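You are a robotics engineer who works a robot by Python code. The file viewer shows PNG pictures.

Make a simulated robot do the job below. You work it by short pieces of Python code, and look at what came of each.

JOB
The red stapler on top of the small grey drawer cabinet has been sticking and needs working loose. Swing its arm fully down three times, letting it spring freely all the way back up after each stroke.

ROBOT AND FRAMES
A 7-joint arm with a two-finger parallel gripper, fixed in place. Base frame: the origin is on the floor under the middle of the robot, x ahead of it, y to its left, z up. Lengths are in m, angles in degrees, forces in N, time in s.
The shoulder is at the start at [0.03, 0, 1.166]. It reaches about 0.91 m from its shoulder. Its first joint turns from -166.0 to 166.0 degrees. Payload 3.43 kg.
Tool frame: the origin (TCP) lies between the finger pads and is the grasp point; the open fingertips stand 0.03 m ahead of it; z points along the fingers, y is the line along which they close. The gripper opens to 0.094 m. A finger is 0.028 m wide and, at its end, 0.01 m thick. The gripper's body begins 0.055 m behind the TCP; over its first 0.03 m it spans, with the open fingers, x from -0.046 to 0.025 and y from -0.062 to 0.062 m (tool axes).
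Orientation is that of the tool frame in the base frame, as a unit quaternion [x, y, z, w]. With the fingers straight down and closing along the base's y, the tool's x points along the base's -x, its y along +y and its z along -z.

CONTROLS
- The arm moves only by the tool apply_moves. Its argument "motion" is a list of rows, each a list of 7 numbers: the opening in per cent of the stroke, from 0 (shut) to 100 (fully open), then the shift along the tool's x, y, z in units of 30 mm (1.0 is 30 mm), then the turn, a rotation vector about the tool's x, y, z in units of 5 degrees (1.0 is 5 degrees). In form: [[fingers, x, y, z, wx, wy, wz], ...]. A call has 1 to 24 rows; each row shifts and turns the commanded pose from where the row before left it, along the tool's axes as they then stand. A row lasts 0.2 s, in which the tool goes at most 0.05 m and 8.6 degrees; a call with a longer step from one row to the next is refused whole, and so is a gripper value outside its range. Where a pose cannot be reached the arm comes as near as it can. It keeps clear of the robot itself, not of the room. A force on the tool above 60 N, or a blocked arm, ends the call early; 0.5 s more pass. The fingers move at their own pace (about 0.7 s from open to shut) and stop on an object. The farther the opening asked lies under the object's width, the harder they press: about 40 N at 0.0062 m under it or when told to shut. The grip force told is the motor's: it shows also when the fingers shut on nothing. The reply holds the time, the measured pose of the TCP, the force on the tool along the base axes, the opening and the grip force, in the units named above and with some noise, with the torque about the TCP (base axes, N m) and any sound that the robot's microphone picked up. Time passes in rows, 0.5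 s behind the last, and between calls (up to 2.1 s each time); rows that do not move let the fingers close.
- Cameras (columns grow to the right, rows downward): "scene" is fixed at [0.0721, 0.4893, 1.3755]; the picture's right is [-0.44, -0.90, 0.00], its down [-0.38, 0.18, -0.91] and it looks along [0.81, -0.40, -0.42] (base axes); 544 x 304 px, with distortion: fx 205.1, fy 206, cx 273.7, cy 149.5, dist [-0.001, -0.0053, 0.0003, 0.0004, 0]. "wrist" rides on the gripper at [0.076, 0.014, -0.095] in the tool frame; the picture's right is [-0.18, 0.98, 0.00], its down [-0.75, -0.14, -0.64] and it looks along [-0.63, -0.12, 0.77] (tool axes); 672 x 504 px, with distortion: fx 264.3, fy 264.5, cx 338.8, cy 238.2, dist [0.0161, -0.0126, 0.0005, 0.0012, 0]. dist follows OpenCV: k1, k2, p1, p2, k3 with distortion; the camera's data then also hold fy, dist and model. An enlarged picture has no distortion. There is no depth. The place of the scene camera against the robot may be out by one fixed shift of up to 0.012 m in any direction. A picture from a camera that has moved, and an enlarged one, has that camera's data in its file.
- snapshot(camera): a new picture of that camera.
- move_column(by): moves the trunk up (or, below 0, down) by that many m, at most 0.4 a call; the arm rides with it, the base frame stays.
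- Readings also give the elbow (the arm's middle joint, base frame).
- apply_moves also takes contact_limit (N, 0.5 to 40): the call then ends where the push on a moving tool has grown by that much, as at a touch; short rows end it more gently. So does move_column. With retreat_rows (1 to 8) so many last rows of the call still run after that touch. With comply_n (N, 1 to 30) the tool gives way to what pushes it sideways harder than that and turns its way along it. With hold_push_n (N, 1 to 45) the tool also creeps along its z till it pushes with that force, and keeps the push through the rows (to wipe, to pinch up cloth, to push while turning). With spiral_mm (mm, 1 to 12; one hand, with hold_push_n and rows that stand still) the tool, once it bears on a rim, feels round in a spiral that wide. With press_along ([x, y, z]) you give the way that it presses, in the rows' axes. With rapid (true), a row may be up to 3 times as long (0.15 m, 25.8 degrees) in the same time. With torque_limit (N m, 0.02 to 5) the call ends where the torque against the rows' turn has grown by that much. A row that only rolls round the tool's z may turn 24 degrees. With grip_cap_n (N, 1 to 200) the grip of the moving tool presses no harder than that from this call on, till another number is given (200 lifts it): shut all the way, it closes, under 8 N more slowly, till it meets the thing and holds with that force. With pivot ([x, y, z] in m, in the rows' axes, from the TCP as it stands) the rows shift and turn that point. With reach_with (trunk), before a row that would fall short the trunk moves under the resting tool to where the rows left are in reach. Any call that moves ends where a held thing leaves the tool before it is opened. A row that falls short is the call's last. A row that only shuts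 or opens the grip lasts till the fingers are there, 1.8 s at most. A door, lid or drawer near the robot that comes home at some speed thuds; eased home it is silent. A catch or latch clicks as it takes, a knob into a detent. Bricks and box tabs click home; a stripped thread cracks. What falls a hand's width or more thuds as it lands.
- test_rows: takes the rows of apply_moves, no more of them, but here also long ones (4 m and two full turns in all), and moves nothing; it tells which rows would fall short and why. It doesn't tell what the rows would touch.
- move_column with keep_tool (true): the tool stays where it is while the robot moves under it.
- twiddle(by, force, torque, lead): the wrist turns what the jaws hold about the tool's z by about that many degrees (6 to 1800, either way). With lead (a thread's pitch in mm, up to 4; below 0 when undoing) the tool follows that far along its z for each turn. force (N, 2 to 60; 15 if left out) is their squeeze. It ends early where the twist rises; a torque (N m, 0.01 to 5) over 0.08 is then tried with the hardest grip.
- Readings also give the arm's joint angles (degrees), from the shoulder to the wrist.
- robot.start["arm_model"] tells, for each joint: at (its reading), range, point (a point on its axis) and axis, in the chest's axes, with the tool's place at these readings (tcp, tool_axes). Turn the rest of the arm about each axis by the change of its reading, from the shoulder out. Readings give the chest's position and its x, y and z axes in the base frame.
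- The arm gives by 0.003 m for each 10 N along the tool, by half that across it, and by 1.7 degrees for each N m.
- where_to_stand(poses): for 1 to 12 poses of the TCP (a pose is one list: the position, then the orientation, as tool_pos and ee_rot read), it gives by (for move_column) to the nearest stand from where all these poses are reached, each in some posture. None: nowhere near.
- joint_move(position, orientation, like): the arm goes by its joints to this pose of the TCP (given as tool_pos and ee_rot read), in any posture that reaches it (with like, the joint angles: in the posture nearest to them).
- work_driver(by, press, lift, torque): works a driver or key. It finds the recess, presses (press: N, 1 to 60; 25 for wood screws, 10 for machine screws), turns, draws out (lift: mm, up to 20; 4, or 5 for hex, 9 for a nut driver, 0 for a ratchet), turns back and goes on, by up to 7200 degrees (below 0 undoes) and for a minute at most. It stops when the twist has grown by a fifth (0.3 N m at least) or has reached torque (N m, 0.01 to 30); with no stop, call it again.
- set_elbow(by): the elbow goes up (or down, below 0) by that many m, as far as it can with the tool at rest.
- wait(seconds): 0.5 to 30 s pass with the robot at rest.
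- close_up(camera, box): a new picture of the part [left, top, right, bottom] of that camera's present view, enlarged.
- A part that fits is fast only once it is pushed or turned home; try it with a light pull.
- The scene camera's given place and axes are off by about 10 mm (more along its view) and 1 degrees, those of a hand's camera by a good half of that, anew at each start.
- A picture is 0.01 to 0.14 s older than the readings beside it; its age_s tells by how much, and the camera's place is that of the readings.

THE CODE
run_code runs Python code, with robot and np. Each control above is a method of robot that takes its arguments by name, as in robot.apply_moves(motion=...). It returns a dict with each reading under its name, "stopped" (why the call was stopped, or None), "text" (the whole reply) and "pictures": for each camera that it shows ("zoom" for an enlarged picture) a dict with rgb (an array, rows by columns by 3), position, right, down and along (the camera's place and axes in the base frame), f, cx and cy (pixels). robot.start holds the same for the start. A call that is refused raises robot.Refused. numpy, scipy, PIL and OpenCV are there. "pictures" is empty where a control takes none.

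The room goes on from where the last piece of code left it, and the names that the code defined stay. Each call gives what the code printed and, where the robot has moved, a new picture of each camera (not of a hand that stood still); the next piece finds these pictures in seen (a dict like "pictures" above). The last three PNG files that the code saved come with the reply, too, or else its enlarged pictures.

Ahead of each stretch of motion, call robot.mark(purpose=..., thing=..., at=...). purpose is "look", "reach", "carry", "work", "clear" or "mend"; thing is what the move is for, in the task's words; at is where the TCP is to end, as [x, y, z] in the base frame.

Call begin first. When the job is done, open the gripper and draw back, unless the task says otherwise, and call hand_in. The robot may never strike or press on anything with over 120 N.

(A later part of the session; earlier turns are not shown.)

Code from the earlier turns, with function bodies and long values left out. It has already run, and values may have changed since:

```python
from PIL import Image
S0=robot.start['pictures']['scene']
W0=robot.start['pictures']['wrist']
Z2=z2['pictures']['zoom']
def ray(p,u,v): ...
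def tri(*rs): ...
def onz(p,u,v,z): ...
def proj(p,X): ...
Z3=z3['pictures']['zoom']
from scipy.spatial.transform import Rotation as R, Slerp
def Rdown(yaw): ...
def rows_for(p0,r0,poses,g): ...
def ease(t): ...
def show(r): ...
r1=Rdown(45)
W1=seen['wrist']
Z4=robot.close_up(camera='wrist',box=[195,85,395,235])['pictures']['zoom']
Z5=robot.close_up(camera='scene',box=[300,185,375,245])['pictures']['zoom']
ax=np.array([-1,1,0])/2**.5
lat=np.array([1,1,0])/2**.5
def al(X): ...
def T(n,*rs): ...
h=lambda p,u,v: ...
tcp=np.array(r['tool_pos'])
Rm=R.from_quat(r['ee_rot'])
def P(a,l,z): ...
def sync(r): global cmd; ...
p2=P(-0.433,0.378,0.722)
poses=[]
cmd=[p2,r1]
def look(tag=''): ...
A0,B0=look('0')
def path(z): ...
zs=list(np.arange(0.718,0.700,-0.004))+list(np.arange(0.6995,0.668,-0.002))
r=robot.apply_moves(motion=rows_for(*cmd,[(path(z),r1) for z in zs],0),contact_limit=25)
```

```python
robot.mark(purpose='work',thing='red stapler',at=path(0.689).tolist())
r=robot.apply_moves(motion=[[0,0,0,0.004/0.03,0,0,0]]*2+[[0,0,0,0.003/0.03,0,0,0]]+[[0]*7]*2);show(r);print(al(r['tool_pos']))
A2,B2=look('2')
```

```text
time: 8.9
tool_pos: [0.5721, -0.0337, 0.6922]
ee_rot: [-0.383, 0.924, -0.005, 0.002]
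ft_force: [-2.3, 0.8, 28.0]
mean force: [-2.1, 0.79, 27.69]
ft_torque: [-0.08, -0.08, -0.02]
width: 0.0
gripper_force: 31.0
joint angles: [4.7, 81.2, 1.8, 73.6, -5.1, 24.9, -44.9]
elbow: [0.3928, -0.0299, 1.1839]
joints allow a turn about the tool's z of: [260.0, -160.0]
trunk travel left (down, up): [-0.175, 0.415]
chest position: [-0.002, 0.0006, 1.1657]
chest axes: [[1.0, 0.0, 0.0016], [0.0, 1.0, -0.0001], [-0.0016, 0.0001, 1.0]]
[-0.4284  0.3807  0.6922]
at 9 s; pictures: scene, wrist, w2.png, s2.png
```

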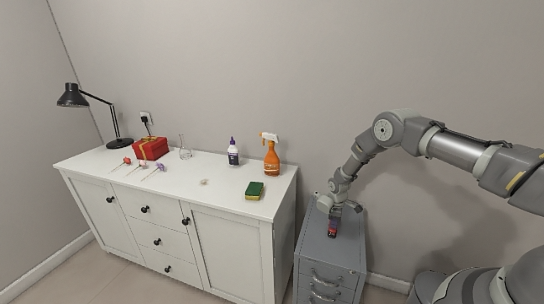

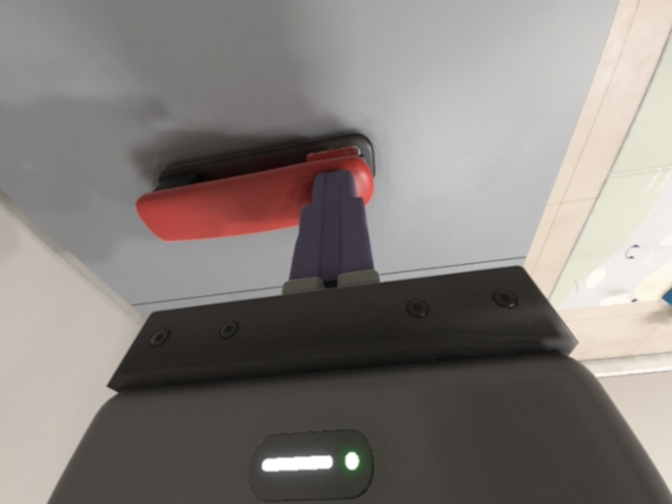

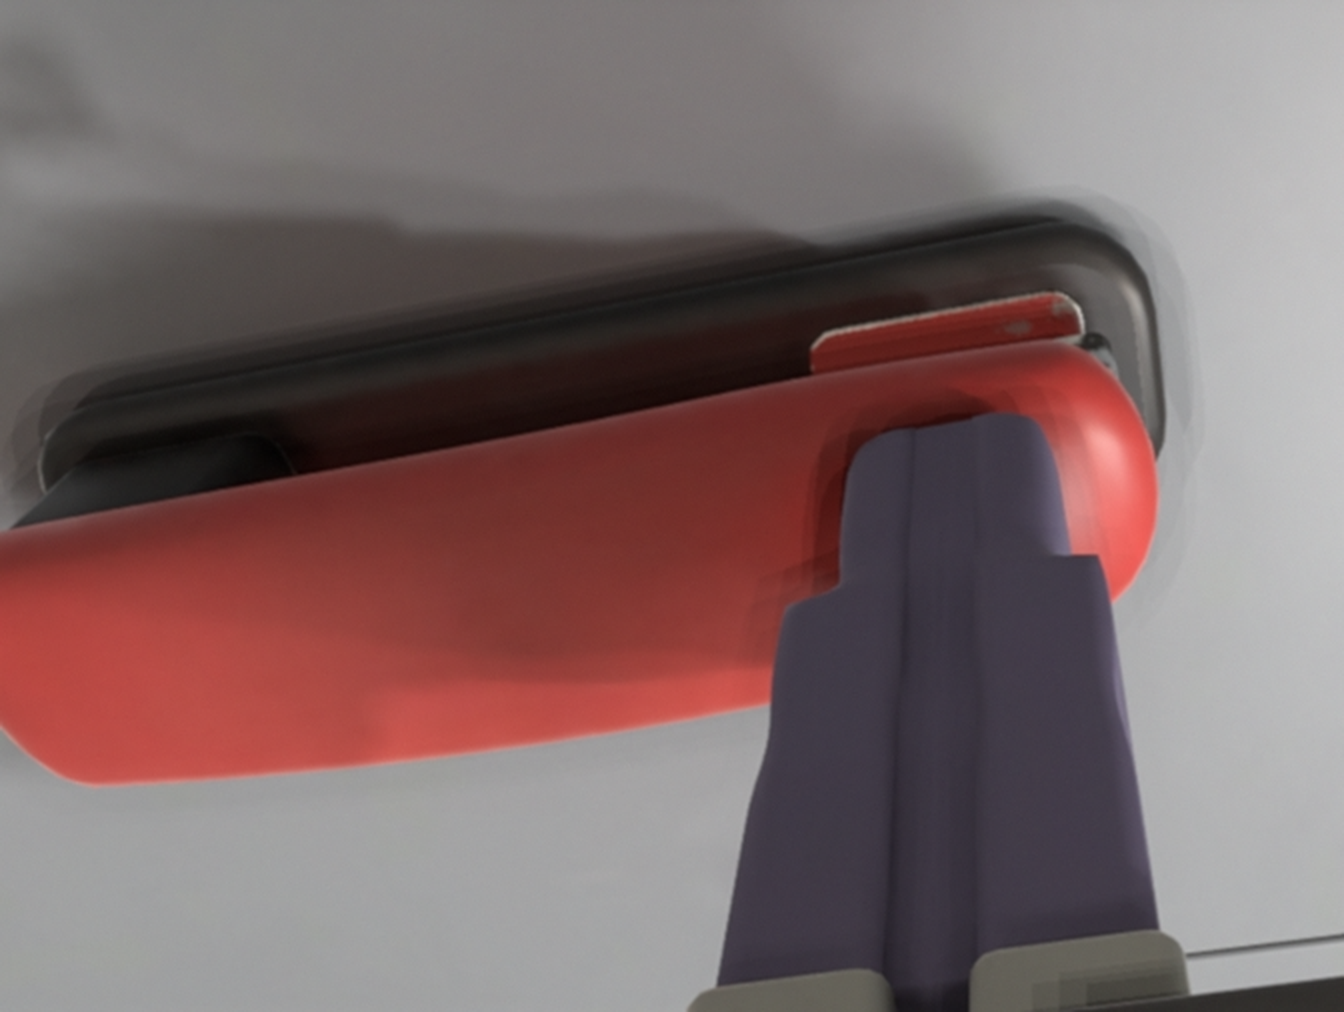

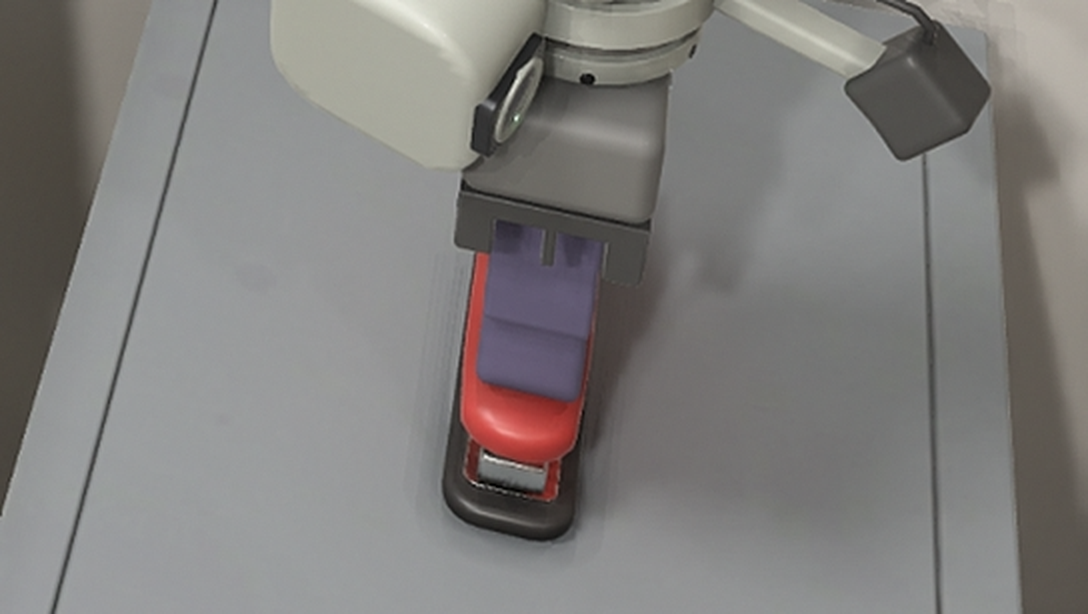

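```python
Za=robot.close_up(camera='wrist',box=[330,130,390,175])['pictures']['zoom']
Zb=robot.close_up(camera='scene',box=[322,226,342,241])['pictures']['zoom']
Image.fromarray(Za['rgb']).save('a.png')
Image.fromarray(Zb['rgb']).resize((1088,Zb['rgb'].shape[0]*2),Image.LANCZOS).save('b.png')
def onl(p,u,v,l):
    o,d=ray(p,u,v);return o+d*(l-o@lat)/(d@lat)
T('anvil front near',h(Z4,1112,270),h(Z2,772,264),h(A0,1078,216),h(A2,1066,293))
print('anvil',al(onl(A0,1078/2,216/2,0.3645)),al(onl(A2,1066/2,293/2,0.3645)))
print('mag up',al(onl(A0,1123/2,310/2,0.3685)),'mag down',al(onl(A2,1100/2,334/2,0.3685)))
# scene: magazine's lower front edge, on the plane of its front face
def ona(p,u,v,a):
    o,d=ray(p,u,v);return o+d*(a-o@ax)/(d@ax)
e=onz(B2,510/2,496/2,0.6247+0.012);print('anvil front edge',al(e))
for n,p,u,v in (('up',B0,518,437),('down',B2,512,488)):
    print(n,[al(ona(p,u/2,v/2,e@ax+da))[2]-e[2] for da in (0.003,0,-0.002)])
```

```text
anvil front near [ 0.552  -0.0343  0.6237] [-0.4145  0.3661  0.6237] [0.0017 0.0023 0.0004 0.0014]
anvil [-0.4149  0.3645  0.6292] [-0.4149  0.3645  0.6314]
mag up [-0.4113  0.3685  0.6538] mag down [-0.4117  0.3685  0.6351]
anvil front edge [-0.4268  0.3701  0.6367]
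up [np.float64(0.026152182905119337), np.float64(0.023177705111483204), np.float64(0.021194719915725635)]
down [np.float64(0.006317618709691275), np.float64(0.003260354623400352), np.float64(0.0012221785658731443)]
at 9 s; pictures: a.png, b.png
```

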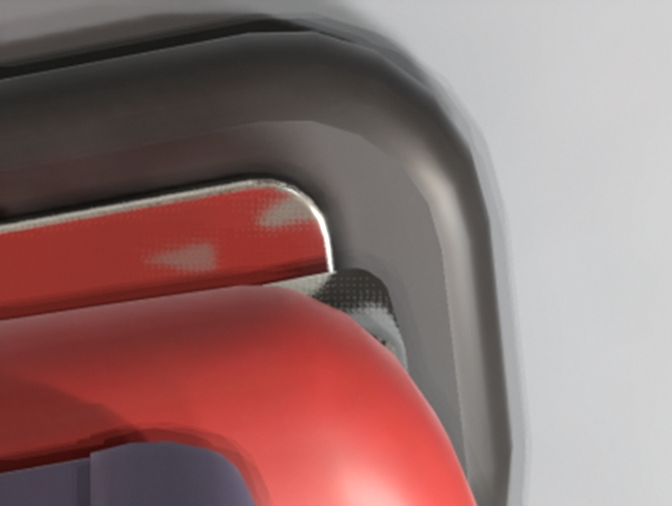

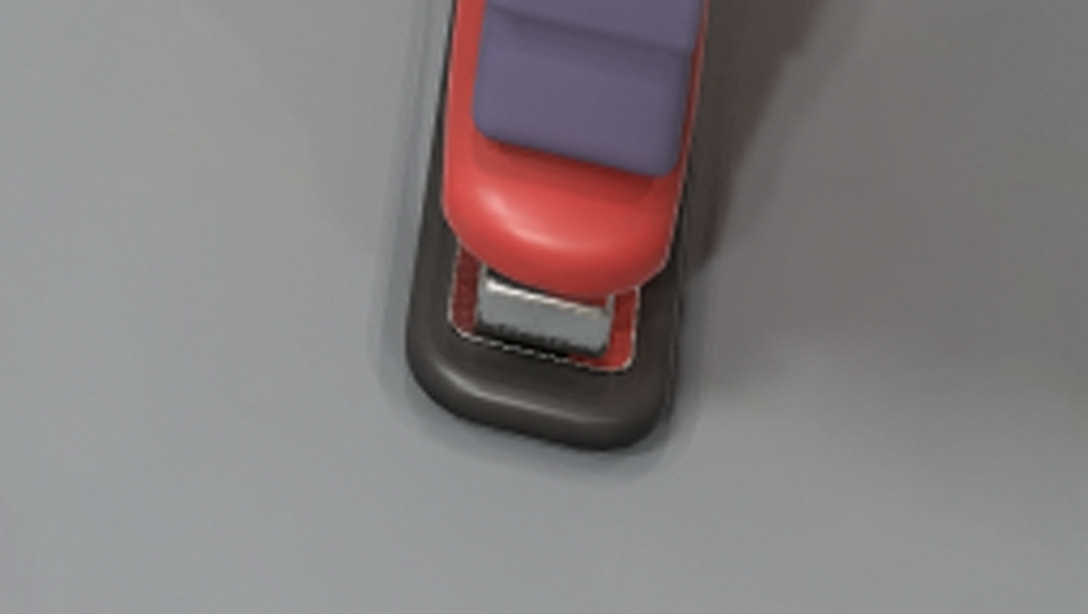

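```python
robot.mark(purpose='work',thing='red stapler',at=path(0.692).tolist())
r=robot.apply_moves(motion=[[0,0,0,0.0035/0.03,0,0,0]]*2+[[0]*7]*2);show(r);print(al(r['tool_pos']))
Zb=robot.close_up(camera='scene',box=[322,226,342,241])['pictures']['zoom']
Image.fromarray(Zb['rgb']).resize((1088,Zb['rgb'].shape[0]*2),Image.LANCZOS).save('b.png')
```

```text
time: 9.8
tool_pos: [0.5716, -0.0343, 0.6914]
ee_rot: [-0.382, 0.924, -0.005, 0.001]
ft_force: [-7.5, 0.2, 45.5]
mean force: [-8.12, -0.24, 47.25]
ft_torque: [-0.1, 0.04, -0.04]
width: 0.0
gripper_force: 31.4
joint angles: [4.6, 81.6, 1.7, 72.9, -5.1, 25.4, -44.8]
elbow: [0.3943, -0.0269, 1.1825]
joints allow a turn about the tool's z of: [260.0, -160.0]
trunk travel left (down, up): [-0.175, 0.415]
chest position: [-0.0038, 0.0007, 1.1649]
chest axes: [[1.0, 0.0, 0.0033], [0.0, 1.0, -0.0002], [-0.0033, 0.0002, 1.0]]
[-0.4284  0.3799  0.6914]
at 10 s; pictures: scene, wrist, b.png
```

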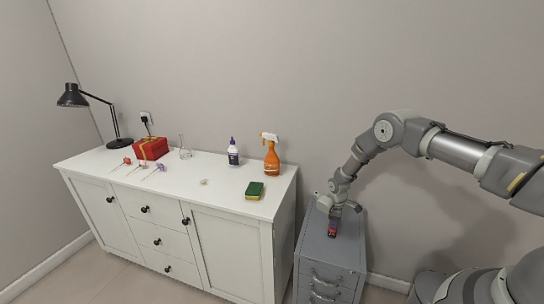

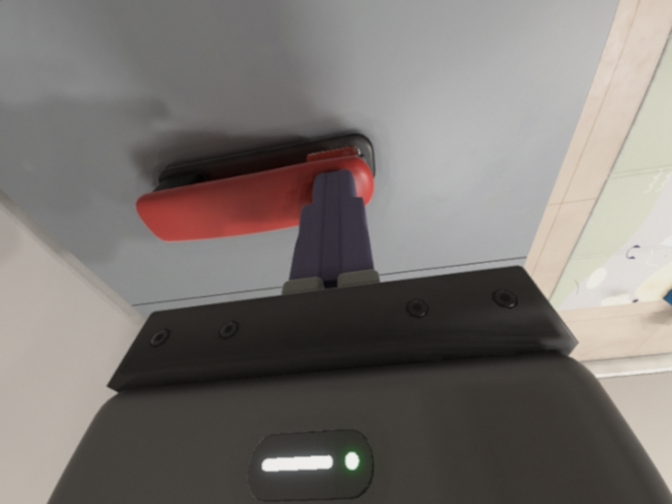

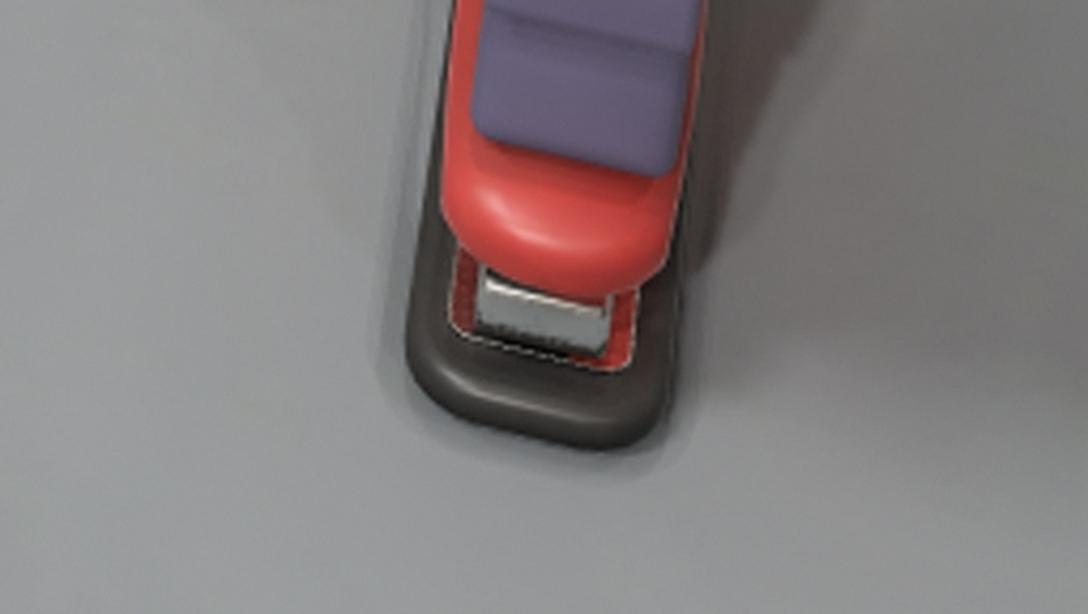

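```python
def row(da,dz,dl=0): return [0,-dl/0.03,da/0.03,-dz/0.03,0,0,0]
robot.mark(purpose='work',thing='red stapler',at=path(0.722).tolist())
r=robot.apply_moves(motion=[row(0,0.018),row(-0.004,0.030),row(0,0)]);show(r);print(al(r['tool_pos']))
A3,B3=look('3')
def red(p):
    a=p['rgb'].astype(int);m=(a[...,0]>130)&(a[...,0]>a[...,1]*1.7)
    col=m[:,255:270].mean(1)>0.5
    ys=np.where(col[:212])[0];return ys.max()
print(red(Z3),red(B0),red(B3), np.abs(B3['rgb'][170:280,210:310].astype(int)-B0['rgb'][170:280,210:310]).mean())
```

```text
time: 10.7
tool_pos: [0.5729, -0.0372, 0.7217]
ee_rot: [-0.384, 0.923, -0.002, -0.003]
ft_force: [-0.9, 0.8, 0.7]
ft_torque: [0.01, -0.08, -0.01]
width: 0.0
gripper_force: 31.1
joint angles: [5.2, 76.8, 2.1, 77.2, -5.3, 26.1, -45.0]
elbow: [0.3914, -0.0282, 1.212]
joints allow a turn about the tool's z of: [260.0, -160.0]
trunk travel left (down, up): [-0.175, 0.415]
chest position: [0.0006, -0.0004, 1.1662]
chest axes: [[1.0, 0.0, -0.0005], [0.0, 1.0, 0.0], [0.0005, 0.0, 1.0]]
[-0.4314  0.3788  0.7217]
201 201 201 3.7625757575757577
at 11 s; pictures: scene, wrist, w3.png, s3.png
```

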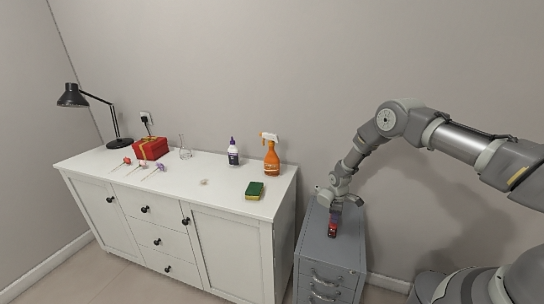

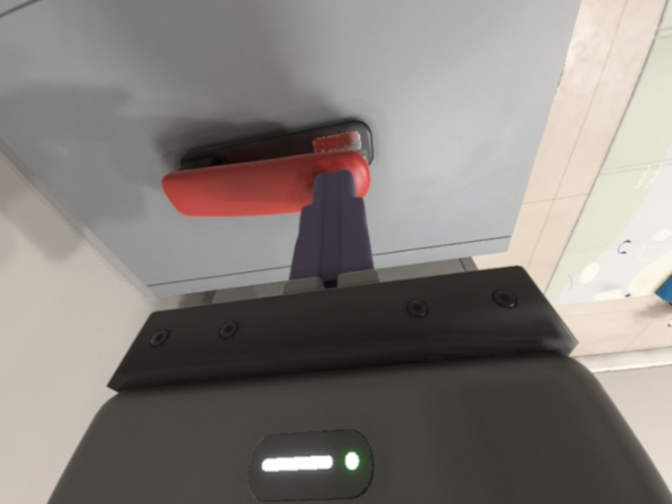

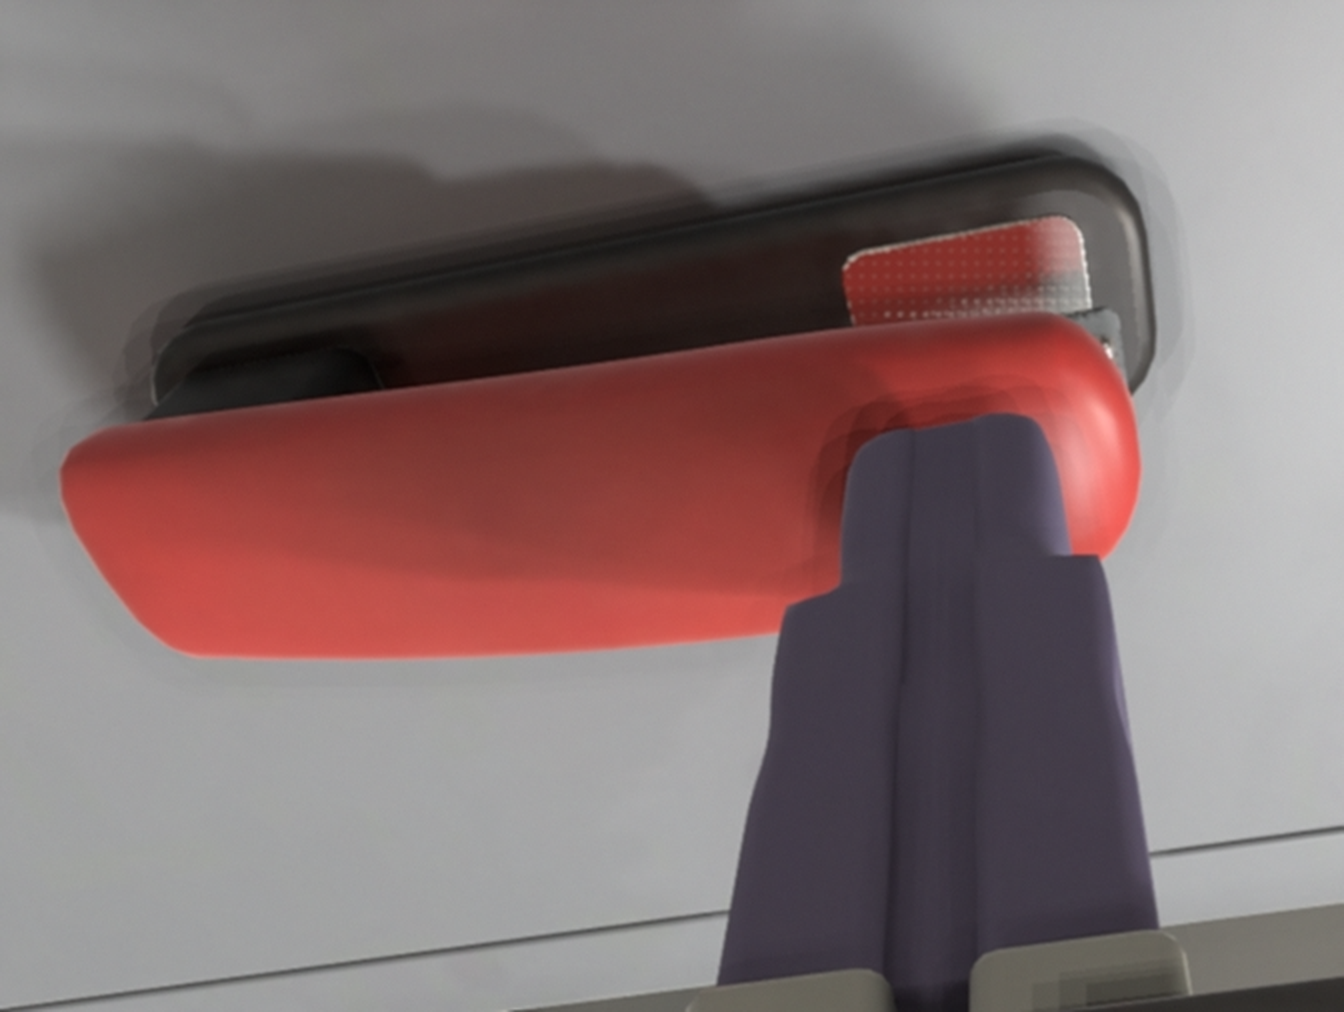

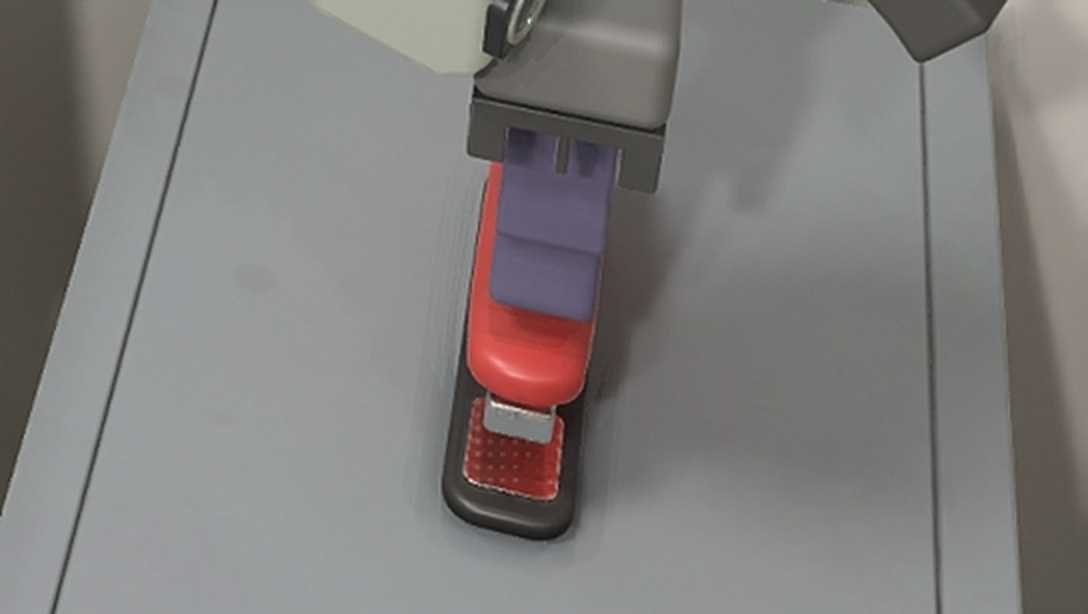

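```python
down=[row(0,-0.008),row(0.001,-0.009),row(0.002,-0.008),row(0.001,-0.005),row(0,-0.004),row(0,-0.004)]
def crop(p): return p['rgb'][110:290,190:340]
def sc(): return robot.close_up(camera='scene',box=[312,203,356,243])['pictures']['zoom']
robot.mark(purpose='work',thing='red stapler',at=path(0.692).tolist())
r=robot.apply_moves(motion=down);show(r);print(al(r['tool_pos']))
D2=sc()
if r['stopped'] is None and r['tool_pos'][2]<0.6935 and r['ft_force'][2]>12:
    robot.mark(purpose='work',thing='red stapler',at=path(0.722).tolist())
    r=robot.apply_moves(motion=[row(0,0.010),row(-0.004,0.028),row(0,0)]);show(r);print(al(r['tool_pos']))
U2=sc();print(red(U2))
im=np.hstack([crop(x) for x in (B0,B2,D2,U2)]);Image.fromarray(im).resize((im.shape[1]*2,im.shape[0]*2),Image.LANCZOS).save('cmp.png')
```

```text
time: 12.2
tool_pos: [0.5704, -0.0345, 0.6922]
ee_rot: [-0.383, 0.924, -0.001, 0.0]
ft_force: [-3.1, 2.3, 24.2]
ft_torque: [-0.02, 0.01, 0.04]
width: 0.0
gripper_force: 31.3
joint angles: [4.9, 81.3, 2.1, 73.6, -5.4, 25.2, -44.8]
elbow: [0.396, -0.0304, 1.1839]
joints allow a turn about the tool's z of: [260.0, -160.0]
trunk travel left (down, up): [-0.175, 0.415]
chest position: [-0.0009, 0.0009, 1.1649]
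chest axes: [[1.0, 0.0001, 0.0016], [-0.0001, 1.0, -0.0002], [-0.0016, 0.0002, 1.0]]
heard: thud
[-0.4277  0.3789  0.6922]
time: 13.2
tool_pos: [0.5725, -0.0389, 0.7211]
ee_rot: [-0.384, 0.923, -0.001, -0.002]
ft_force: [-1.0, 0.3, 0.8]
ft_torque: [-0.01, -0.01, 0.02]
width: 0.0
gripper_force: 30.8
joint angles: [5.4, 76.9, 2.3, 77.2, -5.6, 26.1, -44.9]
elbow: [0.394, -0.0334, 1.213]
joints allow a turn about the tool's z of: [260.0, -160.0]
trunk travel left (down, up): [-0.175, 0.415]
chest position: [-0.0002, -0.0011, 1.1661]
chest axes: [[1.0, -0.0001, -0.0004], [0.0001, 1.0, 0.0], [0.0004, 0.0, 1.0]]
[-0.4323  0.3773  0.7211]
201
at 13 s; pictures: scene, wrist, cmp.png
```

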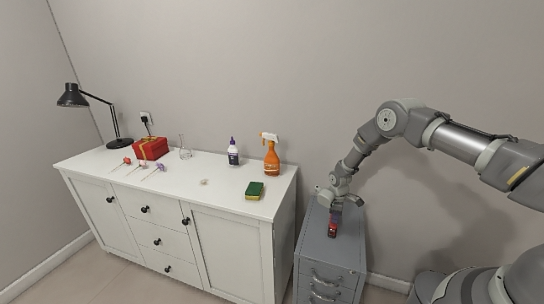

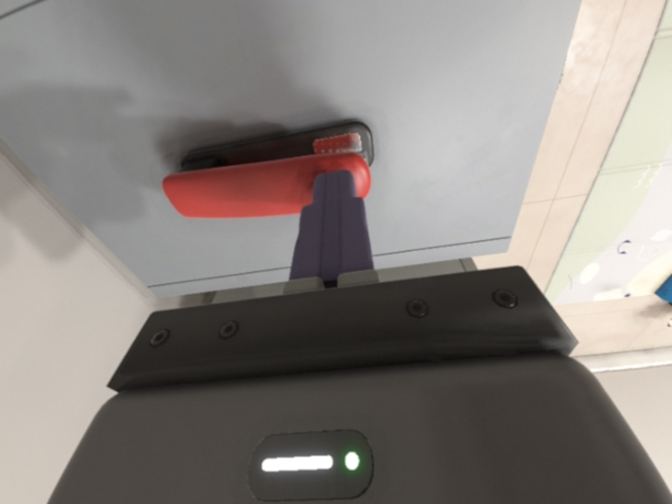

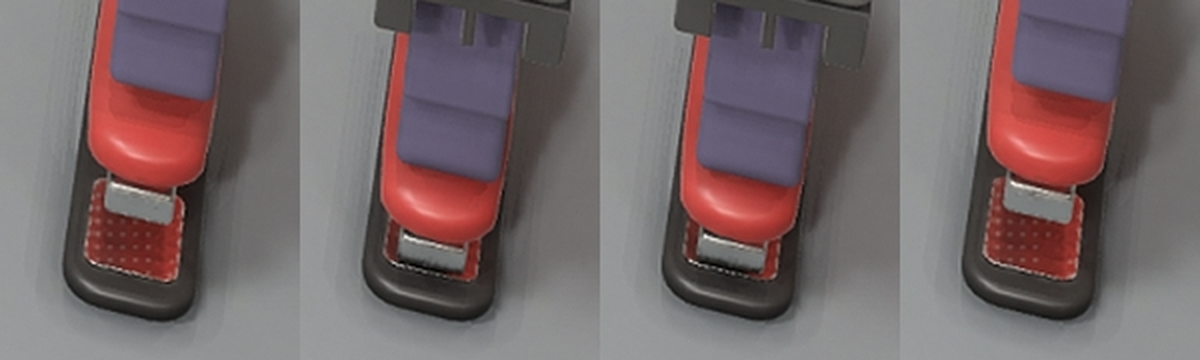

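```python
robot.mark(purpose='work',thing='red stapler',at=path(0.692).tolist())
r=robot.apply_moves(motion=down);show(r);print(al(r['tool_pos']))
D3=sc()
if r['stopped'] is None and r['tool_pos'][2]<0.6935 and r['ft_force'][2]>12:
    up=[row(0,0.010),row(-0.004,0.028),row(0,0.035),row(0,0.032),row(0,0.022),row(0,0.010),row(0,0.003)]
    for u in up[2:]: u[0]=100
    robot.mark(purpose='clear',thing='red stapler',at=path(0.824).tolist())
    r=robot.apply_moves(motion=up);show(r);print(al(r['tool_pos']))
U3=sc();print(red(U3))
im=np.hstack([crop(x) for x in (Z3,B2,D3,U3)]);Image.fromarray(im).resize((im.shape[1]*2,im.shape[0]*2),Image.LANCZOS).save('cmp.png')
Sf=robot.snapshot(camera='scene')['pictures']['scene']
im=np.vstack([S0['rgb'],Sf['rgb']]);Image.fromarray(im).resize((1088,1216),Image.LANCZOS).save('room.png')
```

```text
time: 14.6
tool_pos: [0.5692, -0.0333, 0.6907]
ee_rot: [-0.384, 0.923, -0.001, -0.002]
ft_force: [-6.9, 1.5, 24.3]
ft_torque: [-0.01, 0.07, -0.01]
width: 0.0
gripper_force: 31.4
joint angles: [5.0, 81.4, 2.2, 73.4, -5.7, 25.5, -44.6]
elbow: [0.3966, -0.0312, 1.1842]
joints allow a turn about the tool's z of: [260.0, -160.0]
trunk travel left (down, up): [-0.175, 0.415]
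chest position: [-0.0026, 0.0003, 1.1657]
chest axes: [[1.0, 0.0, 0.0017], [0.0, 1.0, -0.0002], [-0.0017, 0.0002, 1.0]]
heard: thud
[-0.426   0.3789  0.6907]
time: 16.4
tool_pos: [0.5734, -0.038, 0.823]
ee_rot: [-0.384, 0.923, 0.0, -0.001]
ft_force: [-0.4, -0.3, -0.4]
ft_torque: [0.0, -0.01, 0.04]
width: 0.094
gripper_force: 0.1
joint angles: [6.2, 62.8, 3.3, 86.5, -5.9, 31.0, -44.7]
elbow: [0.3687, -0.0324, 1.3009]
joints allow a turn about the tool's z of: [260.0, -160.0]
trunk travel left (down, up): [-0.175, 0.415]
chest position: [0.0002, -0.0001, 1.1659]
chest axes: [[1.0, 0.0, -0.0002], [0.0, 1.0, 0.0], [0.0002, 0.0, 1.0]]
[-0.4323  0.3786  0.823 ]
200
at 16 s; pictures: scene, wrist, cmp.png, room.png
```

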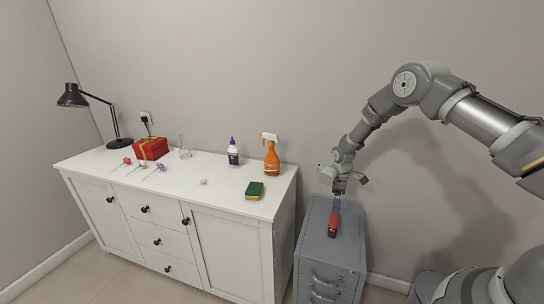

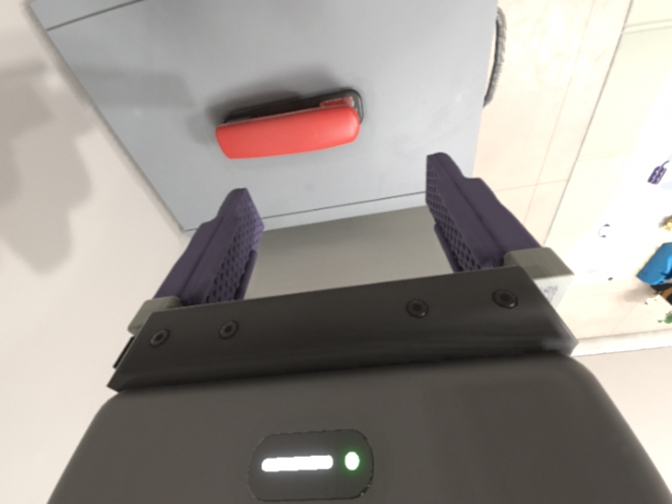

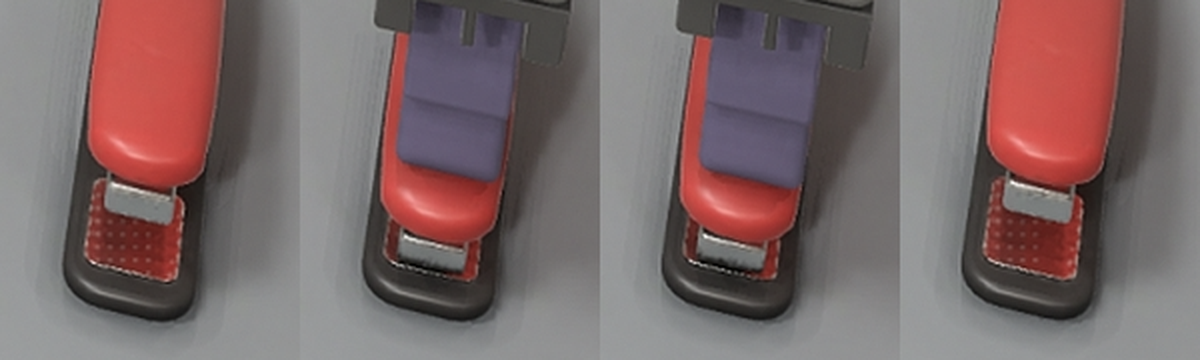

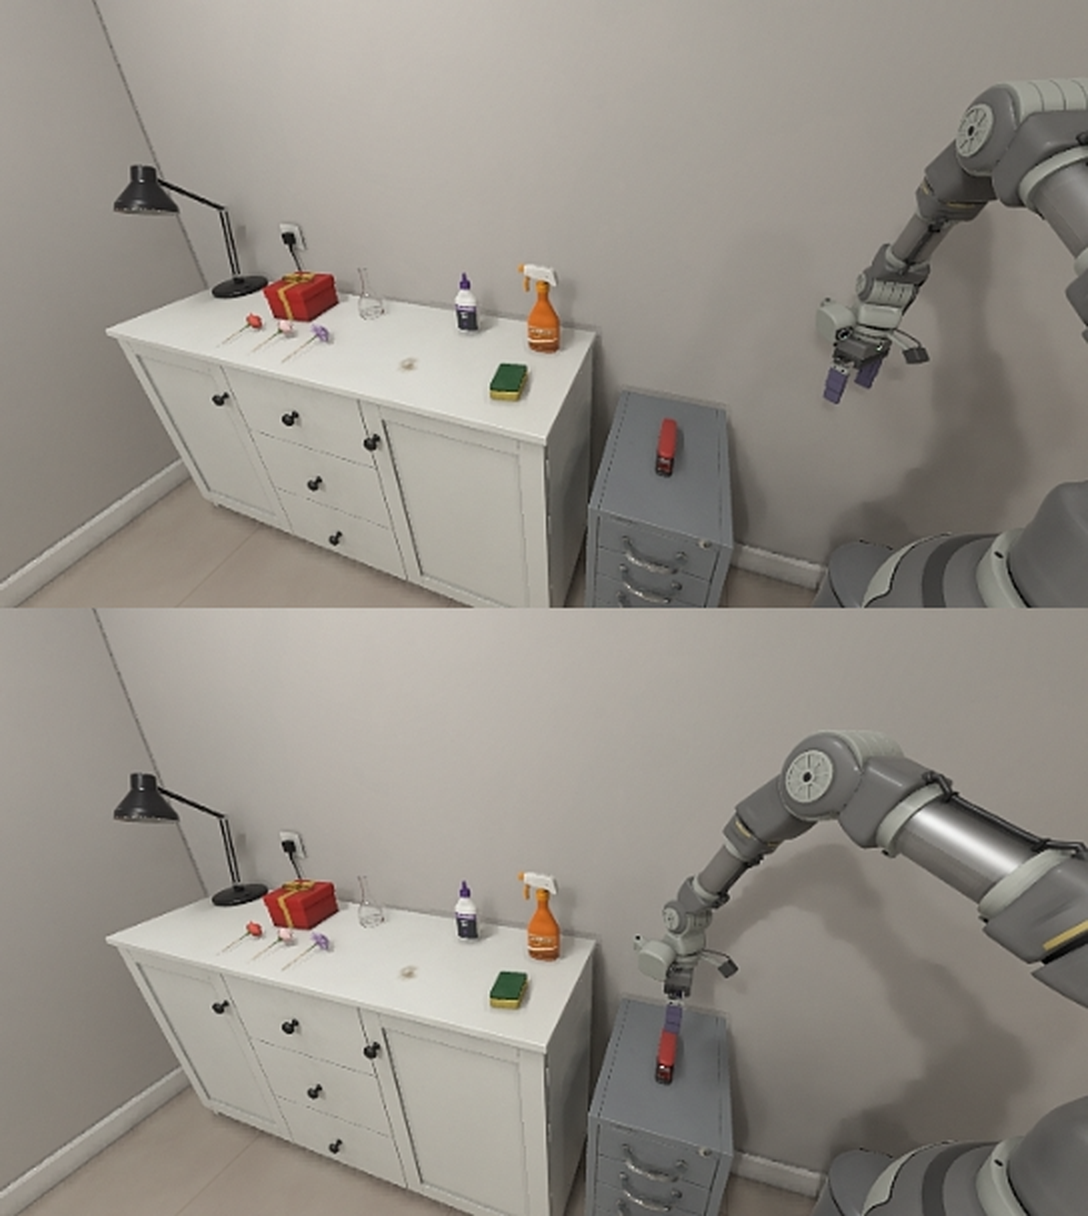

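Request:
hand_in()

```text
Handed in.
```

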